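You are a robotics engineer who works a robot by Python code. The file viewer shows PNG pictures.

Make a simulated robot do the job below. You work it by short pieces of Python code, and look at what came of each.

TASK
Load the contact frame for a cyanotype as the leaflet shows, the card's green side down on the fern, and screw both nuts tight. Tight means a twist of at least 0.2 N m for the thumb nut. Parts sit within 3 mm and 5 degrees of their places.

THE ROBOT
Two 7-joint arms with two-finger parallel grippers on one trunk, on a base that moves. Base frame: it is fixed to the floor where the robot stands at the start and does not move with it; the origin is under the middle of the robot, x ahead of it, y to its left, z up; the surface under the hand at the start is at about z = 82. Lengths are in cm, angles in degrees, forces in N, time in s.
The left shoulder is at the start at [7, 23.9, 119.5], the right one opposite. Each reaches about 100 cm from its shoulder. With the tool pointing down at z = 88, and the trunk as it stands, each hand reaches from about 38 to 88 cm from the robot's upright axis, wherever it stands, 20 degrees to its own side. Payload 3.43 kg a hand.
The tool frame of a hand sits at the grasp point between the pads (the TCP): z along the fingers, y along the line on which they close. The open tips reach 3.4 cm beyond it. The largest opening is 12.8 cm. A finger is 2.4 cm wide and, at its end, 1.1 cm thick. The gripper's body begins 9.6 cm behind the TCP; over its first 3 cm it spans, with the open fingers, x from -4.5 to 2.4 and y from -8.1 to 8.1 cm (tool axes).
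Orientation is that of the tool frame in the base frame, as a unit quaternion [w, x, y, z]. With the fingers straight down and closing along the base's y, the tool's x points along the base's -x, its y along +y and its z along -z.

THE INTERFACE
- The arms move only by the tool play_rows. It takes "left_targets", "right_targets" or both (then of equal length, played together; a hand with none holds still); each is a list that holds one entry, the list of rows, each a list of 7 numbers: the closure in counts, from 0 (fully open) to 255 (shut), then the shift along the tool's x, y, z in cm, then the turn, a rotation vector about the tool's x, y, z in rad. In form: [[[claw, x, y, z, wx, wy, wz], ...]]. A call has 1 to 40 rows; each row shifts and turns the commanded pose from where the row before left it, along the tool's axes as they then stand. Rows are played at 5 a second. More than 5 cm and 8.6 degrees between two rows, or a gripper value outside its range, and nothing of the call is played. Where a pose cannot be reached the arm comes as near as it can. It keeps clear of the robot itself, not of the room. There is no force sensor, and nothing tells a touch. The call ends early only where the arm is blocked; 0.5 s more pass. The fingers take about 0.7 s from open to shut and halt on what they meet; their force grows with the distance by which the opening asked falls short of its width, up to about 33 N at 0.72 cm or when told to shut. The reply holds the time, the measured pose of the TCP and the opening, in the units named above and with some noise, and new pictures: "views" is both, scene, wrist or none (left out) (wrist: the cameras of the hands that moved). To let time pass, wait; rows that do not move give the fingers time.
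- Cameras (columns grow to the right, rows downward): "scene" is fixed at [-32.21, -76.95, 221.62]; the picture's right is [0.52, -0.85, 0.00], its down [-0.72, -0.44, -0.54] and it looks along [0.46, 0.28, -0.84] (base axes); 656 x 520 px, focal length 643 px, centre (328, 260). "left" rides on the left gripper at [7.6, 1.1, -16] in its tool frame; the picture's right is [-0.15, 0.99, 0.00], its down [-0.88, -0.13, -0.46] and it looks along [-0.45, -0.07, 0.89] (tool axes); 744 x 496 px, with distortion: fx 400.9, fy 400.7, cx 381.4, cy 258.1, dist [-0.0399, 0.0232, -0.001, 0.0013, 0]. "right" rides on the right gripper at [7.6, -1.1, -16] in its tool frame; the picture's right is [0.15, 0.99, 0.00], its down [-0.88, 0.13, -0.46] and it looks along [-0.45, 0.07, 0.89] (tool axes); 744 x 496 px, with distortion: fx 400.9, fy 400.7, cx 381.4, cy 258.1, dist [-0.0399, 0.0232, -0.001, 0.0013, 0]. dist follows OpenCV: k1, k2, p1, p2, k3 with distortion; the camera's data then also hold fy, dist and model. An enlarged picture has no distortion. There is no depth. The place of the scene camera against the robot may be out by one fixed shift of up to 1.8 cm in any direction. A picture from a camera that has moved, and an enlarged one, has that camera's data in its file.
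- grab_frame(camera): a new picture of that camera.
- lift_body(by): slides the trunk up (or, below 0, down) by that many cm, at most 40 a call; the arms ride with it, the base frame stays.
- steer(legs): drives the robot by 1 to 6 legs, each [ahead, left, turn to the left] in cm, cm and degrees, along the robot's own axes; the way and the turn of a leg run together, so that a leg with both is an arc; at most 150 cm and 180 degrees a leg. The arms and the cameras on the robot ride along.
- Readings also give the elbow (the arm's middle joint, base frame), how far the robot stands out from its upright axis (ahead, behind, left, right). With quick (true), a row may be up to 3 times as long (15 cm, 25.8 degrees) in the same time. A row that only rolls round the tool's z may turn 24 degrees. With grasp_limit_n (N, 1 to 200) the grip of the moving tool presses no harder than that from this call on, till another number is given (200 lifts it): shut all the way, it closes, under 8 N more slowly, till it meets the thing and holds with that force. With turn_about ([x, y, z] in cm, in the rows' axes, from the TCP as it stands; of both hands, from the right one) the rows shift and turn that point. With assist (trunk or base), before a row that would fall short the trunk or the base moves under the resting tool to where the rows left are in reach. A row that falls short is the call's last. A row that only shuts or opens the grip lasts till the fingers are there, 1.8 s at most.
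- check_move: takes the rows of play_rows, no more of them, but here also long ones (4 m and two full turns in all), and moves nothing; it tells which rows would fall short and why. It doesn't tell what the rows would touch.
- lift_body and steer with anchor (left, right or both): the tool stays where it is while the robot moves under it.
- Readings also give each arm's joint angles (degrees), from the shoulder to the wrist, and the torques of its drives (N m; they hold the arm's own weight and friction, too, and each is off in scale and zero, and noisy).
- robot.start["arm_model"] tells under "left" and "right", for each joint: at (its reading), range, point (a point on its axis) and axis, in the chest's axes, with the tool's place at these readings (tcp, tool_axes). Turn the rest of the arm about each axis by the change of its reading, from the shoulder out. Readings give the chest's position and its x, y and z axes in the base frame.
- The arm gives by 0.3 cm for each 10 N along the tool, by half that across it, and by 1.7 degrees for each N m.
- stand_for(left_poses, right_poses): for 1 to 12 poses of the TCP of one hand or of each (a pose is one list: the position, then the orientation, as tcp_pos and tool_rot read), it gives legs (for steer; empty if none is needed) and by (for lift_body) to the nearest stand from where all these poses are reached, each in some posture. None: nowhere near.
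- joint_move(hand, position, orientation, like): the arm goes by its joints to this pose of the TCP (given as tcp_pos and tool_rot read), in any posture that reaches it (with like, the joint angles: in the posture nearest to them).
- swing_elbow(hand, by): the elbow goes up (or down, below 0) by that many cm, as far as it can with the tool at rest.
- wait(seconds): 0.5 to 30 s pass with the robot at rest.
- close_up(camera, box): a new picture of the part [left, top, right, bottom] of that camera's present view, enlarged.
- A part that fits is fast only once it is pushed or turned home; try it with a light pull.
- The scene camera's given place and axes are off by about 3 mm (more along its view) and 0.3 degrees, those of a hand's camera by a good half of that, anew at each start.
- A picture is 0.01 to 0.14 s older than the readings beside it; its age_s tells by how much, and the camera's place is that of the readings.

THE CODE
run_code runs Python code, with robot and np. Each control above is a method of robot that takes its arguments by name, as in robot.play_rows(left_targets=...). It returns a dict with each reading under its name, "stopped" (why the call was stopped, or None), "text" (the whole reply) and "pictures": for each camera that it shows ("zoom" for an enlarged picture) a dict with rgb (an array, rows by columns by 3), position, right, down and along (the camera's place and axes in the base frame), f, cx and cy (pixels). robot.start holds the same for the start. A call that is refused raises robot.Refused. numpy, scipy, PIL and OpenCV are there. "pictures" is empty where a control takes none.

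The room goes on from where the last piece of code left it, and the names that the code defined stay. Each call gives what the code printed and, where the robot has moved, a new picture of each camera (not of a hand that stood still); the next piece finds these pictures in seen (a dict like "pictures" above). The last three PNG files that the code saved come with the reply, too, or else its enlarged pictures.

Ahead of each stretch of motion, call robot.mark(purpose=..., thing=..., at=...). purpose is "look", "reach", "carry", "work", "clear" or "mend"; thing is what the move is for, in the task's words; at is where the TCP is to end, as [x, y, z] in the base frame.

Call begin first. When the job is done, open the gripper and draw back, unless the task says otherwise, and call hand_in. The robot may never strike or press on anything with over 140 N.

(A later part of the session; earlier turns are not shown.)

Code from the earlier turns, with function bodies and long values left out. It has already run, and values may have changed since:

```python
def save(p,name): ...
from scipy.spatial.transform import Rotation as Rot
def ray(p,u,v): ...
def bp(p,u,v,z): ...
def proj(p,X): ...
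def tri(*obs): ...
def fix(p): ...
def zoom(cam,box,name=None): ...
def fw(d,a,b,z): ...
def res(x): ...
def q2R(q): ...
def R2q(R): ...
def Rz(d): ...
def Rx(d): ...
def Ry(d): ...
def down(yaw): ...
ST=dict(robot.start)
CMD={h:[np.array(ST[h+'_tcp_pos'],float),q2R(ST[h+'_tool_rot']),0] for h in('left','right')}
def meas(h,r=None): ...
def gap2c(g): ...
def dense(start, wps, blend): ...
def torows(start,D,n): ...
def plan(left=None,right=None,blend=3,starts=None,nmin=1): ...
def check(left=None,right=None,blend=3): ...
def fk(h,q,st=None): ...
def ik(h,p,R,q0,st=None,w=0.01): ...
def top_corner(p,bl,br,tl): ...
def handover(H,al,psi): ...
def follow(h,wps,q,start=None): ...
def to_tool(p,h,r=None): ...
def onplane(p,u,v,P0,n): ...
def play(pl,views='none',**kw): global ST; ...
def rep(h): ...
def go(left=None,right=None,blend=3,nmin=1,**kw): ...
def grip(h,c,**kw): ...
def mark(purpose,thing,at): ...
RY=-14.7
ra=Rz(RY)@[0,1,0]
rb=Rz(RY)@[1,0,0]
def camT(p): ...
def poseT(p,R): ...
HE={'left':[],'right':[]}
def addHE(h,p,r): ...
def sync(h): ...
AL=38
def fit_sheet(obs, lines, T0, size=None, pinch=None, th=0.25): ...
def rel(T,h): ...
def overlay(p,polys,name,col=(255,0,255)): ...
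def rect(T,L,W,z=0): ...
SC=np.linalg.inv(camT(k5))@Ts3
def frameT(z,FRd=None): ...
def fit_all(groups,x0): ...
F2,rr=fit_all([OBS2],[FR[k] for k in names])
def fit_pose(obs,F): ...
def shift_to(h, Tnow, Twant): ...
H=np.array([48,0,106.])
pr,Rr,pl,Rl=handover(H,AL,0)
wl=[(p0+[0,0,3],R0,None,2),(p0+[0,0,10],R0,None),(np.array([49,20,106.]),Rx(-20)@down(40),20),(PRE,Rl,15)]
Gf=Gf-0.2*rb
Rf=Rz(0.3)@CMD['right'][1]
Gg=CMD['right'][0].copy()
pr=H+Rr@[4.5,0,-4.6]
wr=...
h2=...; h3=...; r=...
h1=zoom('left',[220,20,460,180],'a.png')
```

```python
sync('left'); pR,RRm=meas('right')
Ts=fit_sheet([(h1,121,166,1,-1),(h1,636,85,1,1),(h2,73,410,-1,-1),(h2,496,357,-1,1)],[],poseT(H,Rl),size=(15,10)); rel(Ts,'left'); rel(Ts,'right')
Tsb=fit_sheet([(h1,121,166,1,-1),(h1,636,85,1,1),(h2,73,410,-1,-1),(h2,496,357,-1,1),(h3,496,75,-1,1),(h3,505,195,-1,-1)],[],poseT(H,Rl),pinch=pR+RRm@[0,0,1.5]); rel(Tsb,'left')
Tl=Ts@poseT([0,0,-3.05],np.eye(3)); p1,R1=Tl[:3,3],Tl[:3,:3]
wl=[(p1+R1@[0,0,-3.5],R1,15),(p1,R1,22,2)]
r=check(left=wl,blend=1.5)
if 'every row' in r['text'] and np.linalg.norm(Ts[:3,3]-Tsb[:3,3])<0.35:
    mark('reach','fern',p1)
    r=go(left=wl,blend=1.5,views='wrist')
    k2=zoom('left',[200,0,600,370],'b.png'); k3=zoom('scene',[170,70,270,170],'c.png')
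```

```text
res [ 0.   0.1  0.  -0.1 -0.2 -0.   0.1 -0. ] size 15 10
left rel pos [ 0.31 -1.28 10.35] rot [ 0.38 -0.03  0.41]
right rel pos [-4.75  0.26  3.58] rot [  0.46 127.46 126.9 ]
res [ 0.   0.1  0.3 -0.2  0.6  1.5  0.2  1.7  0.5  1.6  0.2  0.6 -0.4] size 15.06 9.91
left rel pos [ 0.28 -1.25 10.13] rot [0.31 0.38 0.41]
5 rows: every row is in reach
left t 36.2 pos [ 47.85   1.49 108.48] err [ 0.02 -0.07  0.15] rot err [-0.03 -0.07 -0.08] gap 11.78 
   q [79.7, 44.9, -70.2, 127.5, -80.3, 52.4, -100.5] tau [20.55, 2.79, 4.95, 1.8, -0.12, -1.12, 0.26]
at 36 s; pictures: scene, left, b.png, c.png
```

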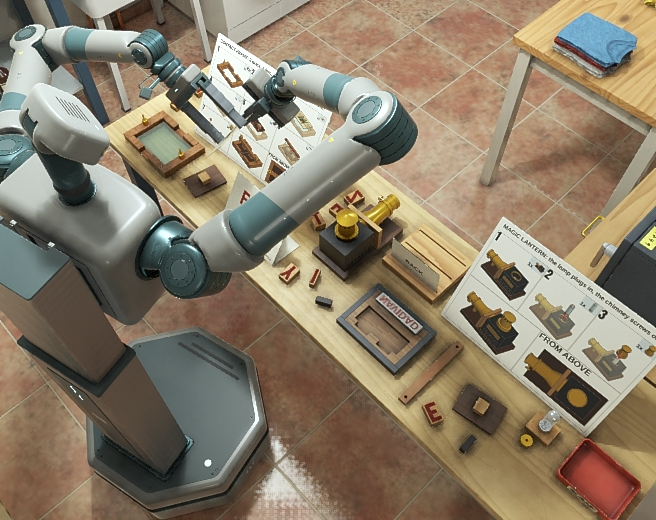

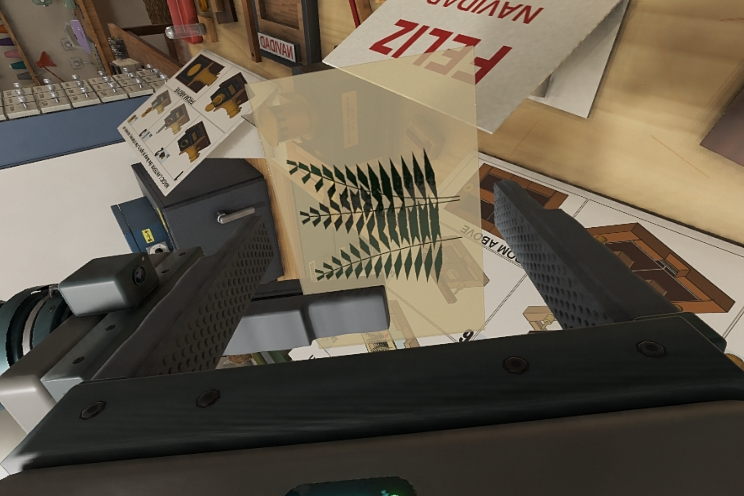

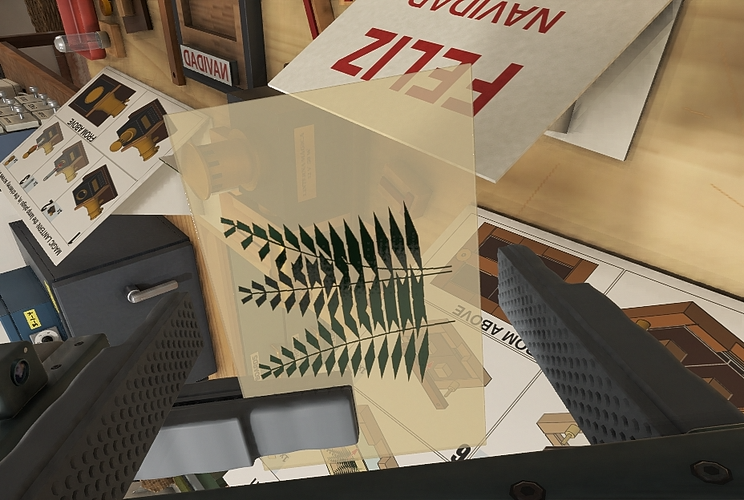

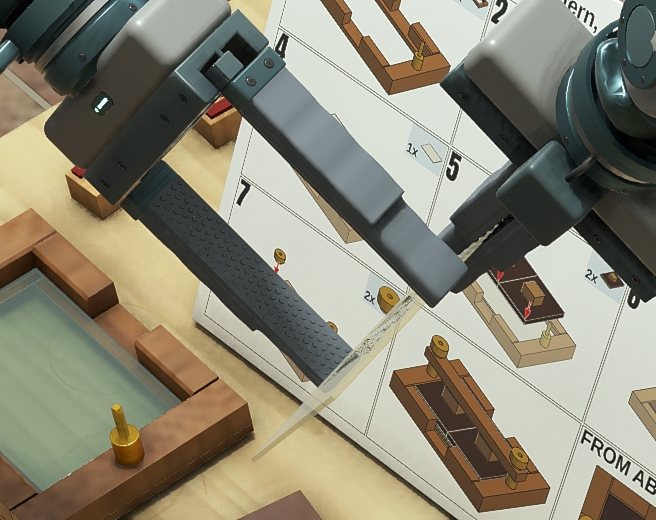

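```python
addHE('left',k2,ST)
def meanHE(h):
    return poseT(np.mean([T[:3,3] for T in HE[h]],0),Rot.from_matrix(np.array([T[:3,:3] for T in HE[h]])).mean().as_matrix())
def intool(h,p,T):
    A=meanHE(h)@np.linalg.inv(camT(p))@T; print('in tool',A[:3,3],np.degrees(Rot.from_matrix(A[:3,:3]).as_rotvec())); return A
print(meanHE('left')[:3,3]); Ag=meanHE('left')@SC; print('glass',Ag[:3,3])
Ts2=fit_sheet([(k2,163,115,1,-1),(k2,472,62,1,1),(k2,265,470,-1,-1),(k2,485,444,-1,1)],[],Ts,size=(15,10)); A=intool('left',k2,Ts2)
```

```text
[  7.54   1.09 -15.94]
glass [-0.25 -0.16  2.69]
res [-0.2 -0.3 -0.1  0.5 -0.3 -0.1  0.7 -0.2] size 15 10
in tool [-0.2  -0.01  3.07] [-0.15  0.64 -0.11]
at 36 s; pictures: none, as the robot has not moved
```

```python
p0,R0=CMD['left'][:2]; p1=p0+R0@[0,0,0.13]
mark('reach','fern',p1)
r=play({'left':([[28,0,0,0.13,0,0,0],[255,0,0,0,0,0,0]],[[p1,R0,28],[p1,R0,255]])},grasp_limit_n=22,views='wrist')
if 9.6<ST['left_finger_gap']<10.1:
    sync('right'); p0,R0=CMD['right'][:2]
    mark('clear','fern',p0)
    r=play({'right':([[215,0,0,0,0,0,0],[205,0,0,0,0,0,0]],[[p0,R0,215],[p0,R0,205]])})
    k5=zoom('left',[200,0,600,370],'a.png'); k6=zoom('right',[330,170,430,340],'b.png')
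```

```text
left t 37.4 pos [ 47.78   1.38 108.33] err [-0.05 -0.08  0.07] rot err [0.12 0.24 0.02] gap 9.92 
   q [79.7, 44.6, -70.3, 127.3, -80.3, 52.7, -100.3] tau [23.26, 1.34, 6.09, 1.19, 0.03, -2.03, 0.24]
right t 38.6 pos [ 52.54  -2.99 109.49] err [-0.05  0.03 -0.1 ] rot err [-0.19 -0.29 -0.22] gap 2.45 
   q [-51.1, 146.9, 52.5, 116.8, -39.7, 32.1, 49.6] tau [23.15, 3.08, 6.54, -3.28, 0.5, -0.44, -0.09]
at 39 s; pictures: scene, right, left, a.png, b.png
```

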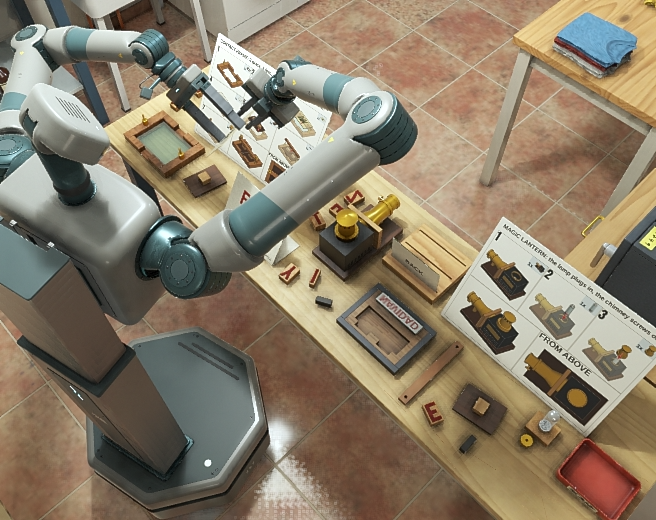

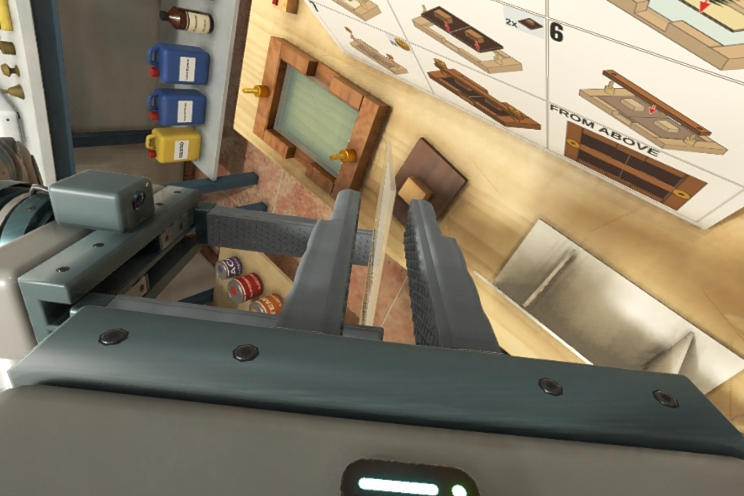

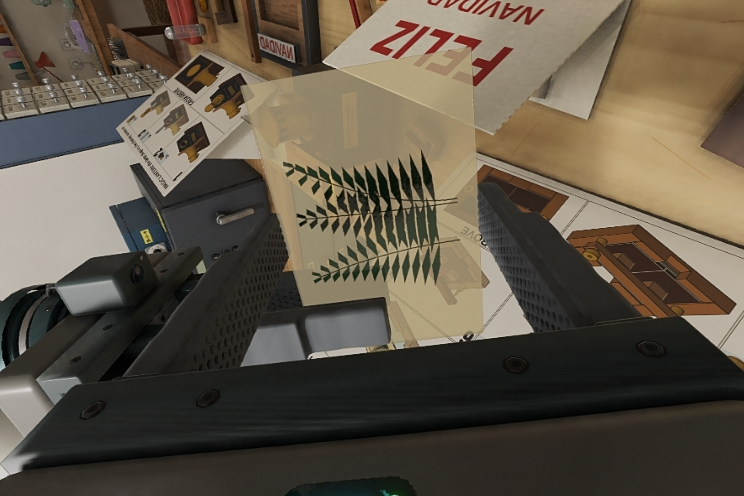

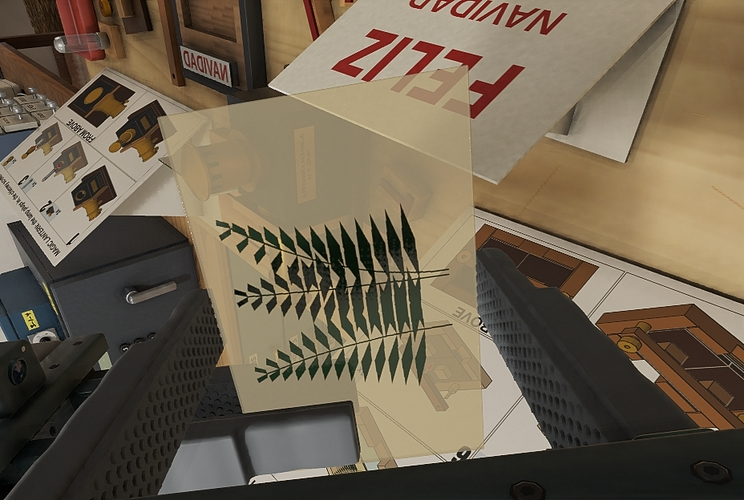

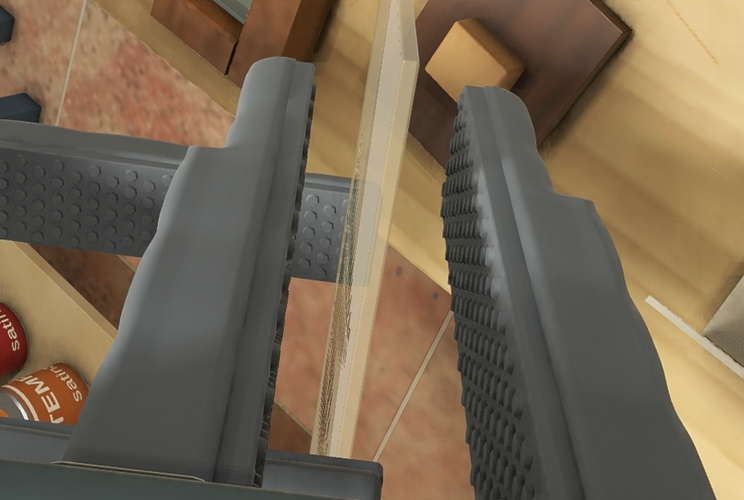

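```python
def pad(pl,delays):
    out={}
    for h,(rows,poses) in pl.items():
        d=delays.get(h,0); c=round(CMD[h][2])
        out[h]=([[c,0,0,0,0,0,0]]*d+rows,[list(CMD[h])]*d+poses)
    n=max(len(v[0]) for v in out.values())
    for h,(rows,poses) in out.items():
        k=n-len(rows); out[h]=(rows+[[rows[-1][0],0,0,0,0,0,0]]*k,poses+[poses[-1]]*k)
    return out
def chk(pl):
    r=robot.check_move(**{h+'_targets':[v[0][:40]] for h,v in pl.items()}); print(len(next(iter(pl.values()))[0]),r['text']); return 'every row' in r['text']
Ts3=fit_sheet([(k5,158,117,1,-1),(k5,469,64,1,1),(k5,262,476,-1,-1),(k5,483,449,-1,1)],[],Ts,size=(15,10)); A=intool('left',k5,Ts3)
SC=np.linalg.inv(camT(k5))@Ts3
sync('left');sync('right')
FN=dict(F2); FN.update(x=50.8,y=29.0,yaw=-15.5,z0=82.2)
Th=frameT(85.6,FN)@np.linalg.inv(A); ph,Rh=Th[:3,3],Th[:3,:3]
p0,R0=CMD['right'][:2]; pl0,Rl0=CMD['left'][:2]
CARD=np.array([50.45,-45.3,92.3])-3.0*ra
wr=[(p0+R0@[0,0,-9],R0,200),(np.array([52,-29,114.]),Rx(15)@down(-150),195),(CARD+[0,0,16],down(-110),195),(CARD+[0,0,6.5],down(RY-90),195)]
wl=[(pl0+[0,3,-1],Rl0,255,3),(np.array([49.5,22,103.]),Rx(-12)@down(50),255),(ph+[0,0,7],Rh,255,3.5),(ph,Rh,255,2)]
pl_=pad({**plan(right=wr),**plan(left=wl)},{'left':3})
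if chk(pl_):
    mark('carry','fern',ph)
    r=play(pl_,views='wrist')
    m1=zoom('left',[180,0,530,220],'a.png'); m2=zoom('left',[250,190,530,378],'b.png'); n1=zoom('right',[280,100,510,254],'c.png'); n2=zoom('right',[280,195,510,349])
```

```text
res [-0.1 -0.1 -0.1  0.5 -0.8 -0.2  1.1 -0.3] size 15 10
in tool [-0.24 -0.13  2.84] [ 0.26  0.08 -0.08]
21 every row is in reach
right t 44.0 pos [ 49.72 -48.16  98.81] err [0.03 0.04 0.01] rot err [-0.02 -0.16 -0.09] gap 2.96 
   q [-49.1, 107.5, 44.7, 112.2, -81.8, 80.2, -40.9] tau [15.92, 17.08, 6.94, -1.45, 0.2, 0.04, -0.02]
left t 44.0 pos [50.34 28.9  88.36] err [-0.28  0.11 -0.08] rot err [-0.45 -0.02 -0.11] gap 9.92 
   q [82.5, 56.7, -93.1, 121.2, -98.3, 83.9, -40.6] tau [20.49, 3.01, 4.9, 2.71, -0.19, -0.1, 0.19]
at 44 s; pictures: scene, right, left, a.png, b.png, c.png
```

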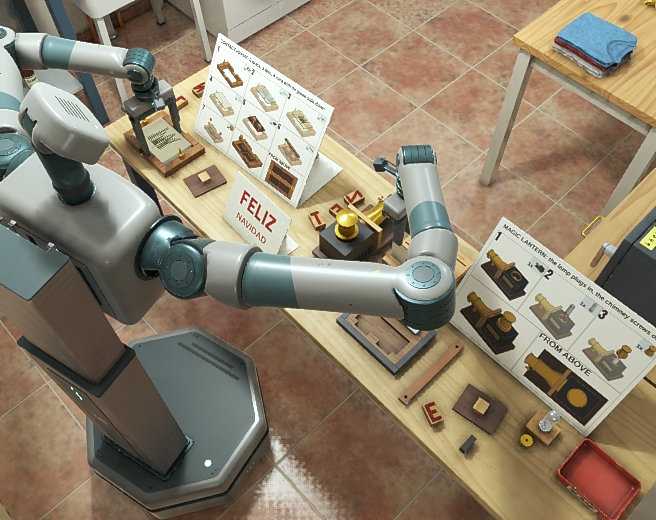

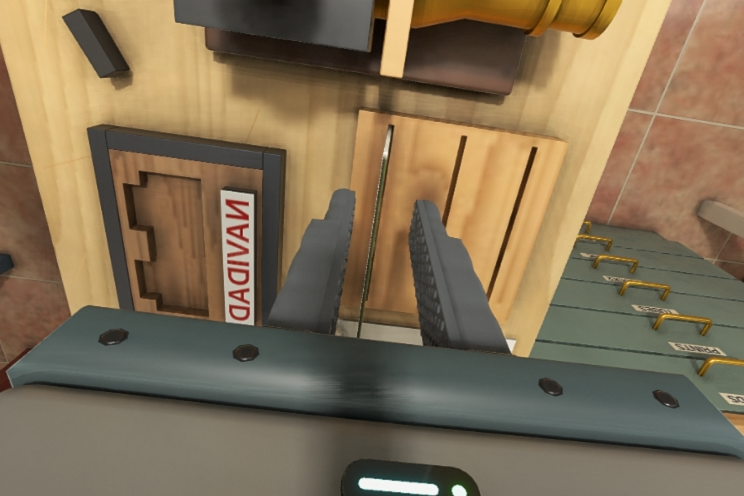

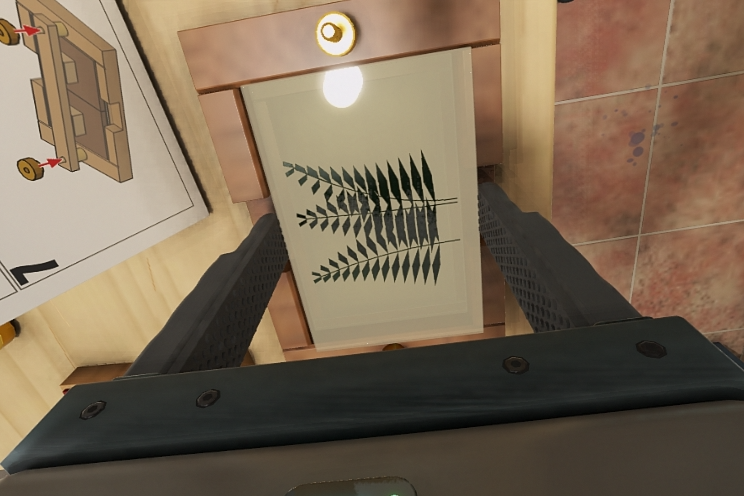

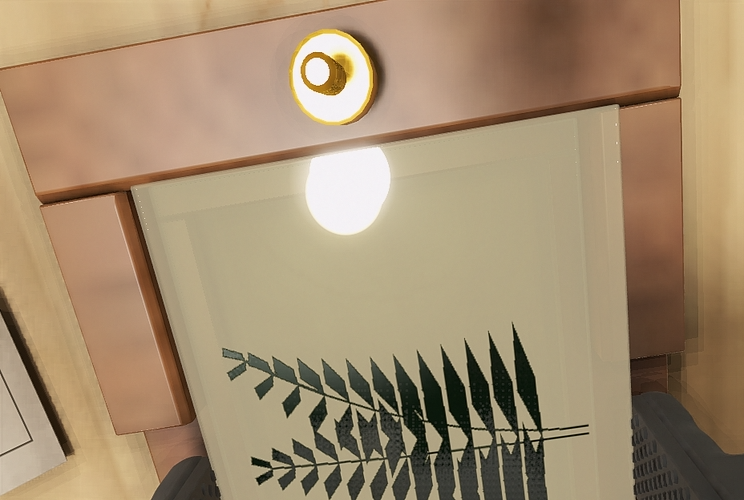

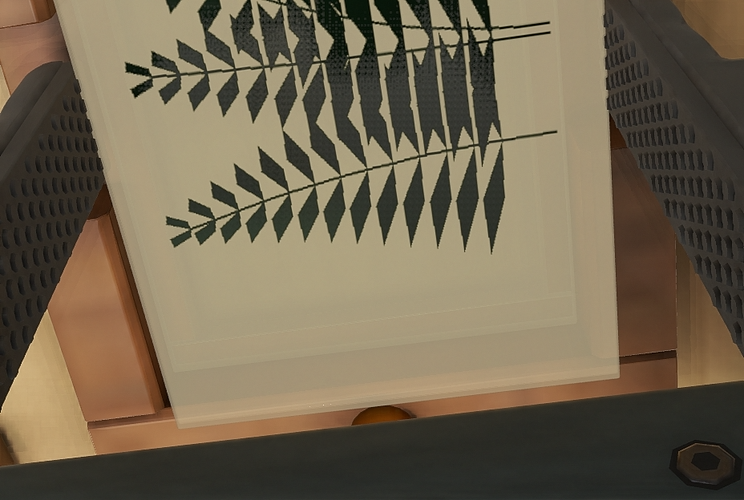

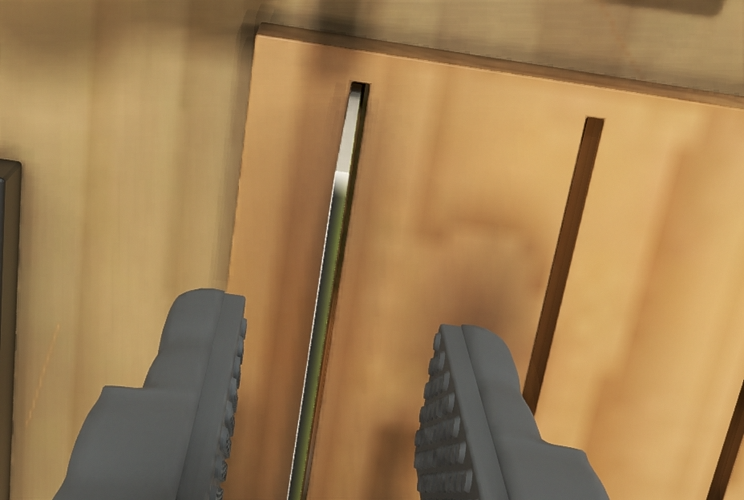

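```python
addHE('left',m1,ST); addHE('right',n1,ST)
OBS4=[(m1,41,205,'-Pa,Lb,h'),(m1,680,97,'-Pa,-Lb,h'),(m1,116,434,'-N,Lb,h'),(m1,683,352,'-N,-Lb,h'),(m1,317,69,'-Sa,0,hs'),(m1,332,76,'-Sa,0,hc'),(m2,88,423,'Pa,Lb,h'),(m2,677,349,'Pa,-Lb,h')]
FL2=fit_pose(OBS4,F2)
Tg=fit_sheet([(m1,132,187,1,-1),(m1,618,104,1,1),(m2,179,428,-1,-1),(m2,619,377,-1,1)],[],camT(m1)@SC,size=(15,10)); A=intool('left',m1,Tg)
D=np.linalg.inv(frameT(FL2['z0'],FL2))@Tg; print('in frame',D[:3,3],np.degrees(Rot.from_matrix(D[:3,:3]).as_rotvec()))
save(n2,'a.png')
```

```text
pose [ 50.99  28.95 -15.51  82.18] res mm [-0.2 -0.4 -0.  -0.5  0.6  0.7  0.2  0.1  0.2  0.2 -0.2  0.2 -0.3 -0.3 -0.2  0.1]
res [-0.1 -0.1 -0.1  0.2 -0.1 -0.1  0.3 -0.1] size 15 10
in tool [-0.23 -0.16  2.93] [-0.37  0.03 -0.18]
in frame [ 0.13  0.46 -3.15] [-0.48  0.34  0.02]
at 44 s; pictures: a.png
```

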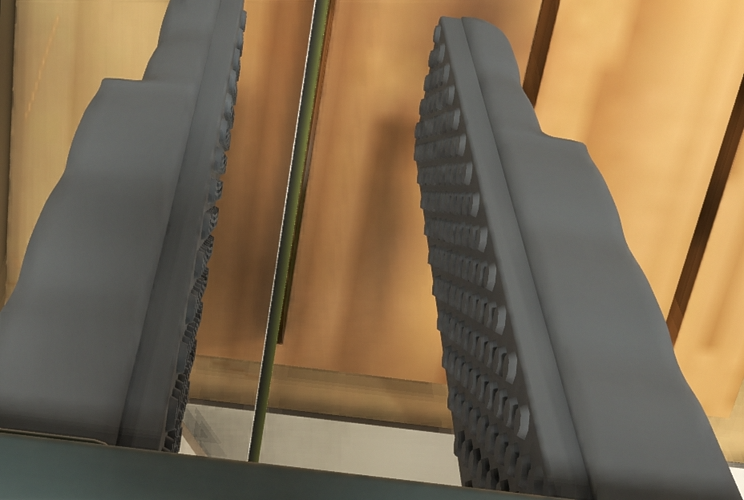

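```python
sync('left')
p1,R1=shift_to('left',Tg,frameT(FL2['z0']+1.12,FL2))
print(p1-CMD['left'][0])
mark('carry','fern',p1)
r=go(left=[(p1+[0,0,1.8],R1,255,0.4),(p1+[0,0,1.2],R1,255,0.35),(p1,R1,255,0.5)],blend=0.1,views='wrist')
m1=zoom('left',[150,0,560,370],'a.png'); m2=zoom('scene',[115,95,215,190],'b.png')
```

```text
[ 0.45 -0.01 -2.04]
left t 45.6 pos [50.97 28.83 86.57] err [ 0.18 -0.06  0.25] rot err [-0.1   0.95  0.04] gap 9.92 
   q [80.8, 55.6, -93.7, 119.1, -99.8, 83.1, -41.4] tau [16.93, 1.26, 4.24, 2.14, -0.97, -1.1, 0.25]
at 46 s; pictures: scene, left, a.png, b.png
```

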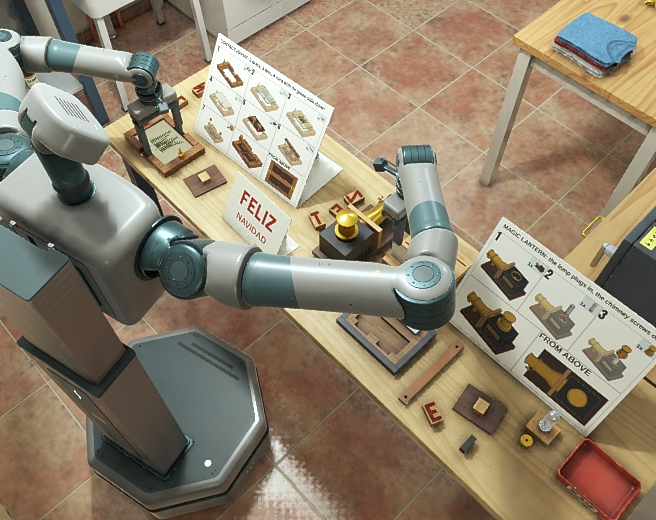

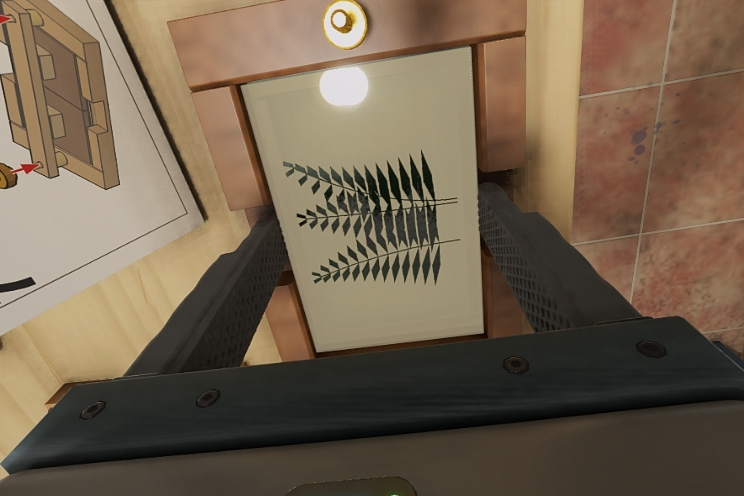

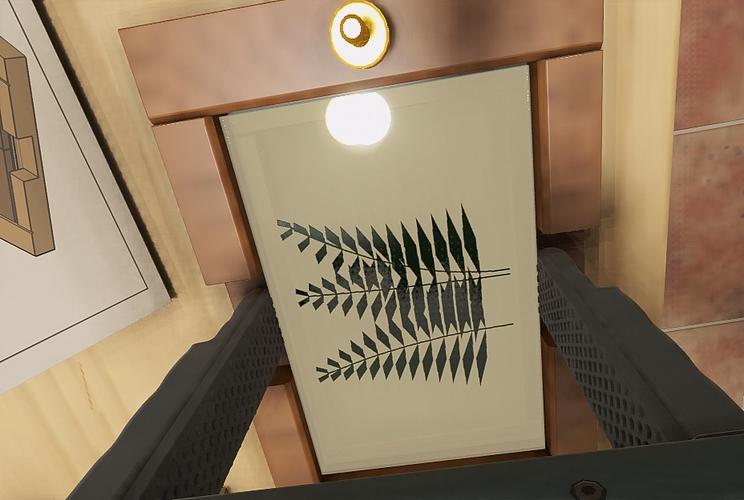

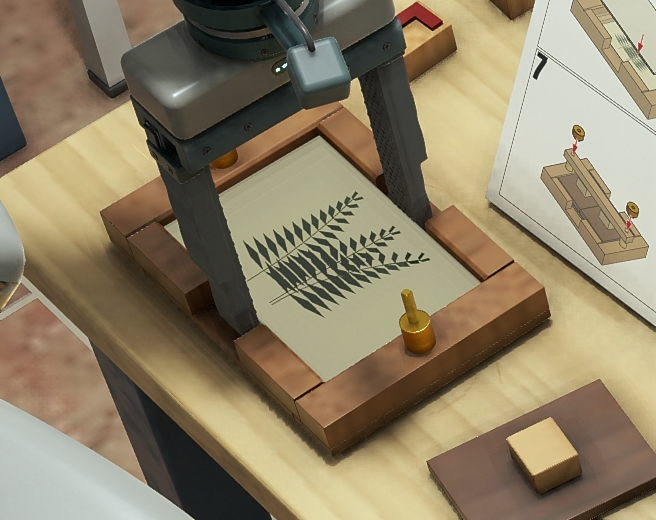

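```python
p0,R0=CMD['left'][:2]
mark('clear','fern',p0+[0,0,0.2])
c=round(gap2c(10.9))
r=play({'left':([[c,0,0,-0.22,0,0,0],[c,0,0,0,0,0,0]],[[p0+[0,0,0.22],R0,c]]*2)},views='wrist')
m1=zoom('left',[150,0,560,370],'a.png'); m2=zoom('scene',[115,95,215,190],'b.png')
zt=n1['position'][2]-19.5
A_=bp(n1,245,296,zt);B_=bp(n1,440,324,zt);M=(A_+B_)/2
Ct=bp(n1,342,173,92.3);Ce=bp(n2,254,461,92.3);S1=bp(n1,361,83,84.6);S2=bp(n2,277,343,84.6)
print('top',(Ct-M)@rb,(Ct-M)@ra,(Ce-M)@rb,'slot',(S1-M)@rb,(S2-M)@rb,'hand',np.degrees(np.arctan2((B_-A_)[1],(B_-A_)[0])))
```

```text
left t 46.5 pos [51.01 28.79 86.59] err [ 0.22 -0.1   0.05] rot err [ 0.   -0.13 -0.13] gap 10.91 
   q [80.8, 55.8, -93.7, 119.9, -100.9, 82.9, -40.7] tau [19.71, 4.45, 5.2, 2.47, -0.29, -0.2, 0.16]
top -0.20504189079713903 1.49017496770084 -0.19043151818125206 slot 0.2598235608175278 0.3036929918847398 hand -14.965103458272822
at 47 s; pictures: scene, left, a.png, b.png
```

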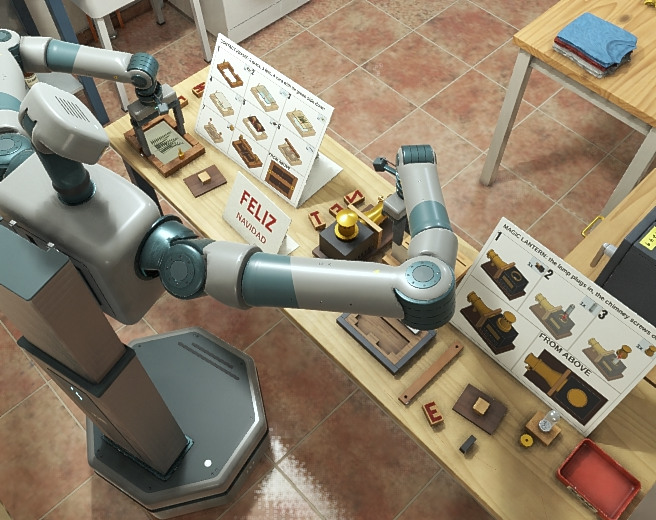

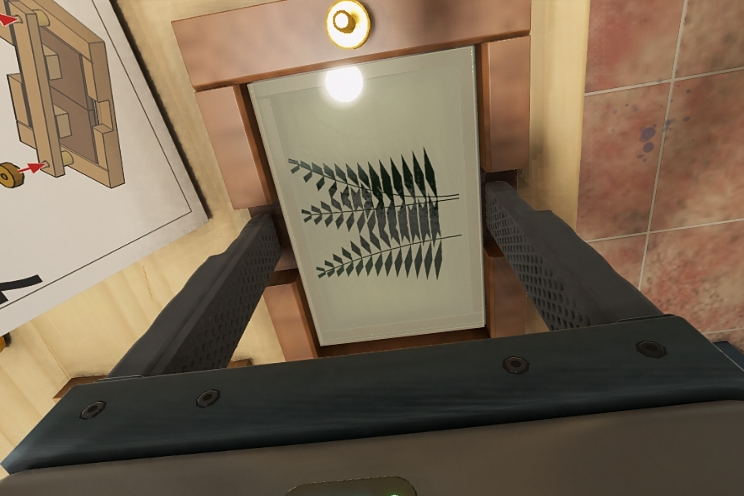

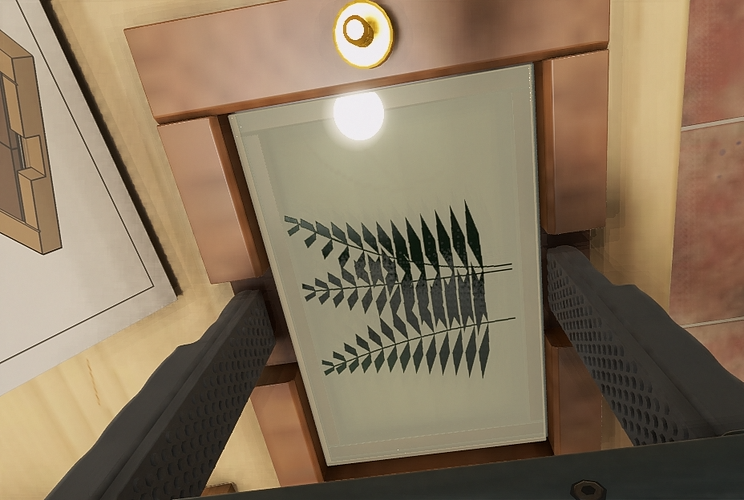

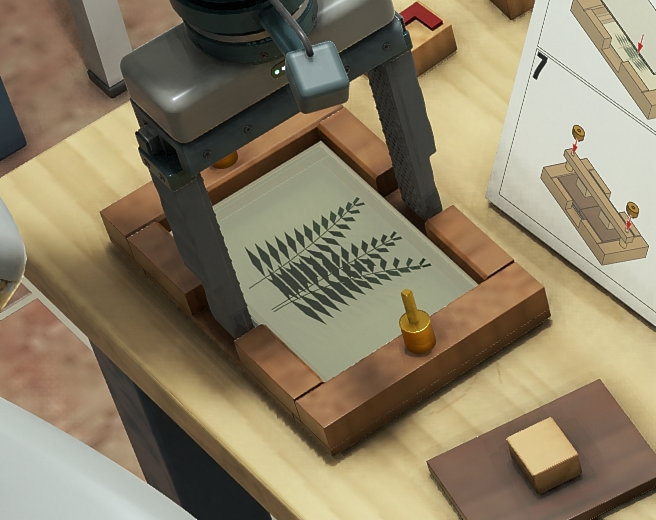

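```python
sync('left');sync('right')
Gf=CMD['right'][0]+0.28*rb-0.1*ra; Gf[2]=91.6; Rf=Rz(0.3)@CMD['right'][1]
p0,R0=CMD['left'][:2]
PRE=H+Rl@[0,-0.6,-9.9]
wl=[(p0+[0,0,3],R0,None,2),(p0+[0,0,10],R0,None),(np.array([49,20,106.]),Rx(-20)@down(40),20),(PRE,Rl,15)]
wr=[(Gf+[0,0,5.2],Rf,195,2),(Gf,Rf,205,2)]
pl_=plan(left=wl,right=wr,blend=2)
if chk(pl_):
    mark('reach','card',Gf)
    r=play(pl_,views='wrist')
    r=grip('right',255,grasp_limit_n=200,views='wrist')
    q1=zoom('right',[280,100,510,254],'a.png')
    if 0.08<ST['right_finger_gap']<0.35:
        sync('right'); Gg=CMD['right'][0].copy()
        pr=H+Rr@[4.6,0,-4.4]
        wr=[(Gg+[0,0,3.5],None,255,1.0),(Gg+[0,0,13],None,255),(Gg+[0.5,2,24],down(-112),255),(np.array([52,-27,116.5]),Rx(AL*0.55)@down(-160),255),(pr,Rr,255)]
        pl_=plan(right=wr)
        if chk(pl_):
            mark('carry','card',pr)
            r=play(pl_,views='wrist')
            h1=zoom('left',[230,20,490,193],'b.png'); h2=zoom('left',[290,160,520,314],'c.png')
```

```text
17 every row is in reach
left t 50.6 pos [ 48.08   7.53 112.75] err [0.08 0.1  0.18] rot err [0.05 0.1  0.21] gap 11.96 
   q [82.2, 52.3, -65.6, 125.9, -68.1, 57.5, -108.2] tau [19.4, 3.44, 4.87, 1.19, 0.18, -1.18, 0.27]
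right t 50.6 pos [ 49.93 -48.36  91.67] err [-0.06 -0.06  0.07] rot err [-0.32  0.04  0.11] gap 2.55 
   q [-49.7, 112.1, 31.3, 111.3, -84.0, 66.2, -40.9] tau [15.77, 17.09, 6.66, -1.97, 0.22, -0.09, -0.1]
right t 51.2 pos [ 49.9  -48.38  91.66] err [-0.09 -0.08  0.06] rot err [-0.23  0.11  0.11] gap 0.15 
   q [-49.7, 112.0, 31.3, 111.3, -83.9, 66.2, -41.0] tau [16.36, 15.43, 6.36, -1.69, 0.02, -0.07, -0.12]
23 every row is in reach
right t 57.2 pos [ 52.52  -2.66 109.53] err [-0.08  0.05  0.06] rot err [-0.08 -0.    0.  ] gap 0.15 
   q [-52.7, 146.5, 54.4, 116.6, -42.3, 32.9, 52.0] tau [22.5, 4.3, 6.63, -3.38, 0.57, -0.5, -0.12]
at 57 s; pictures: scene, right, left, a.png, b.png, c.png
```

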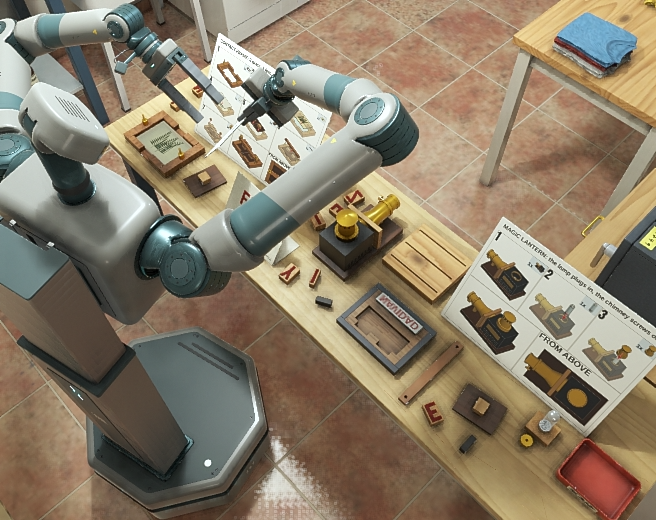

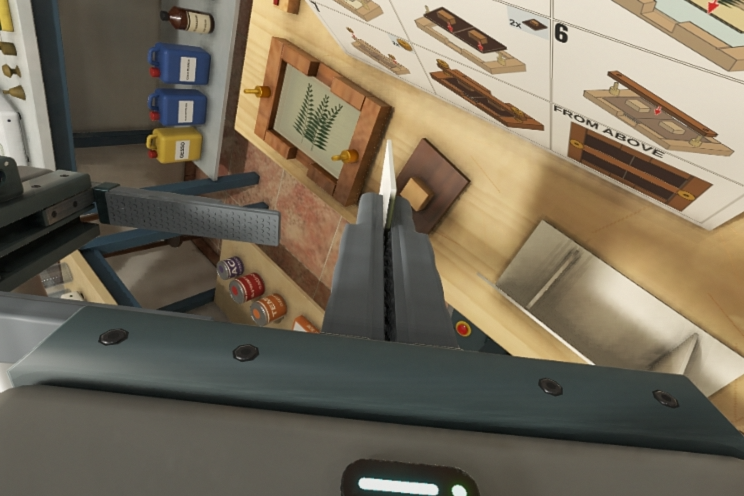

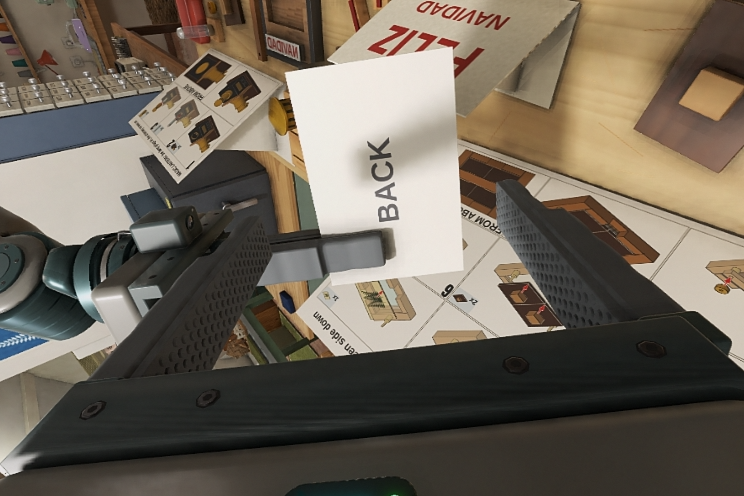

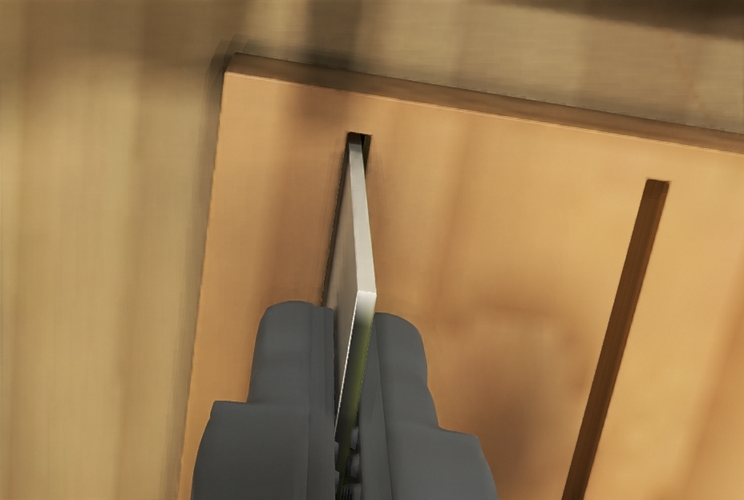

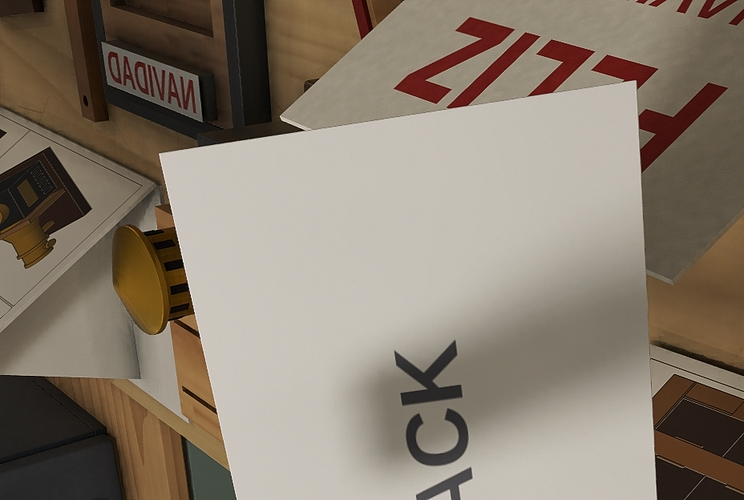

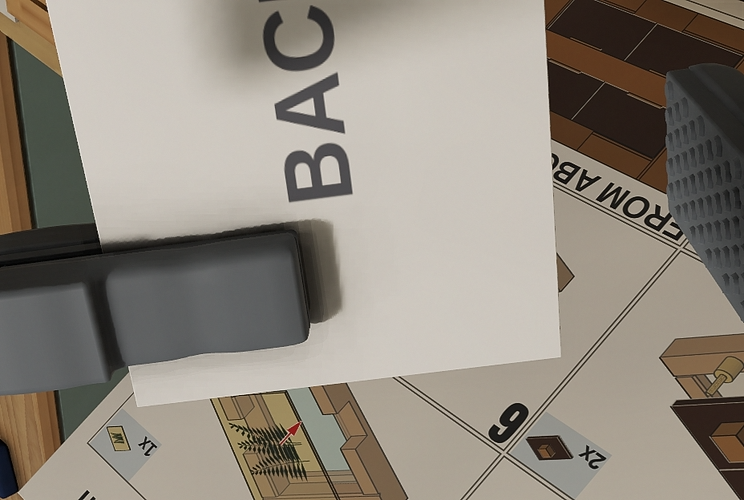

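```python
sync('left'); addHE('left',h1,ST)
Ts=fit_sheet([(h1,159,153,1,-1),(h1,636,81,1,1),(h2,136,407,-1,-1),(h2,560,357,-1,1)],[],poseT(H,Rl),size=(15,10)); A=intool('left',h1,Ts); rel(Ts,'right')
Tl=poseT(*CMD['left'][:2])@A@poseT([0,0,-2.87],np.eye(3)); p1,R1=Tl[:3,3],Tl[:3,:3]
wl=[(p1+R1@[0,0,-3.5],R1,15),(p1,R1,22,2)]
pl_=plan(left=wl,blend=1.5)
if chk(pl_):
    mark('reach','card',p1)
    r=play(pl_,views='wrist')
    k2=zoom('left',[200,0,600,370],'b.png'); k3=zoom('scene',[170,70,270,170],'c.png')
```

```text
res [ 0.  0.  0. -0.  0.  0. -0.  0.] size 15 10
in tool [-0.1   0.13 10.32] [ 0.16 -0.02  0.78]
right rel pos [-4.48  0.24  3.89] rot [  -0.57 -127.16 -126.99]
5 every row is in reach
left t 58.9 pos [ 47.81   1.9  108.01] err [-0.28  0.09 -0.11] rot err [-0.05 -0.09  0.04] gap 11.67 
   q [78.9, 45.2, -70.1, 127.1, -80.1, 52.7, -102.2] tau [20.41, 2.51, 4.89, 1.95, -0.09, -1.28, 0.17]
at 59 s; pictures: scene, left, b.png, c.png
```

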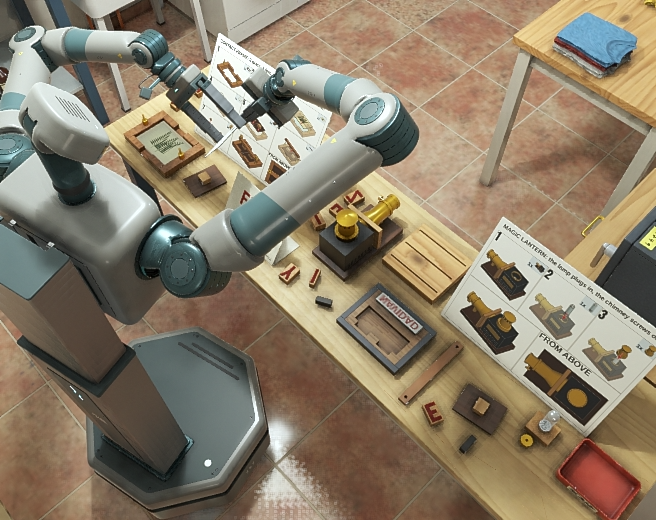

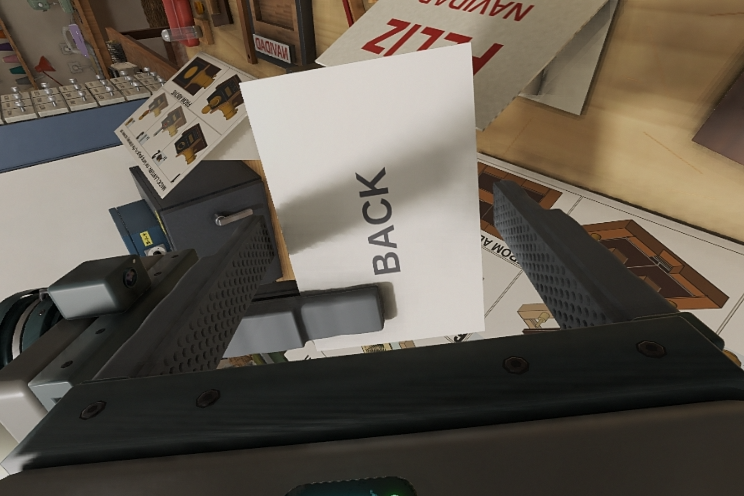

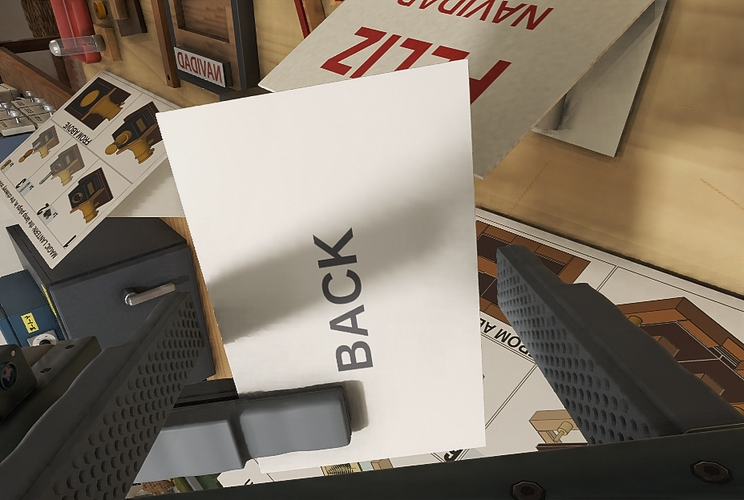

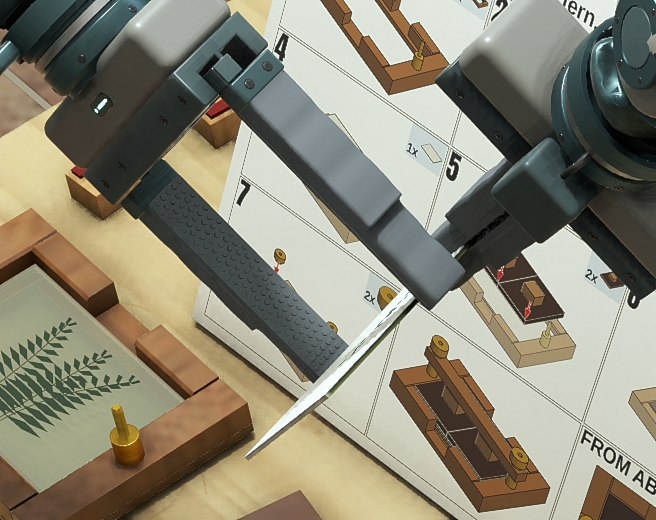

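```python
Ts2=fit_sheet([(k2,156,113,1,-1),(k2,467,59,1,1),(k2,261,473,-1,-1),(k2,485,446,-1,1)],[],Ts,size=(15,10)); A=intool('left',k2,Ts2)
if 2.6<A[2,3]<3.0:
    mark('reach','card',CMD['left'][0])
    r=grip('left',255,grasp_limit_n=22,views='wrist')
    if 9.6<ST['left_finger_gap']<10.1:
        sync('right'); p0,R0=CMD['right'][:2]
        mark('clear','card',p0)
        r=play({'right':([[215,0,0,0,0,0,0],[205,0,0,0,0,0,0]],[[p0,R0,215],[p0,R0,205]])})
        k5=zoom('left',[200,0,600,370],'a.png')
sB=zoom('scene',[445,375,555,462],'b.png'); sBar=zoom('scene',[380,325,490,412],'c.png')
```

```text
res [-0. -0. -0.  0. -0. -0.  0. -0.] size 15 10
in tool [-0.08 -0.14  2.89] [-0.18 -0.07 -0.35]
left t 60.6 pos [ 47.81   1.91 108.  ] err [-0.28  0.1  -0.12] rot err [-0.05  0.02 -0.01] gap 9.9 
   q [78.8, 45.2, -70.0, 127.1, -80.1, 52.7, -102.2] tau [20.61, 3.16, 4.7, 1.92, -0.08, -1.4, 0.23]
right t 61.4 pos [ 52.54  -2.64 109.58] err [0.   0.05 0.04] rot err [0.03 0.11 0.04] gap 2.43 
   q [-52.8, 146.6, 54.5, 116.4, -42.1, 33.2, 51.9] tau [22.48, 3.25, 6.17, -3.29, 0.48, -0.53, -0.16]
at 61 s; pictures: scene, right, left, a.png, b.png, c.png
```

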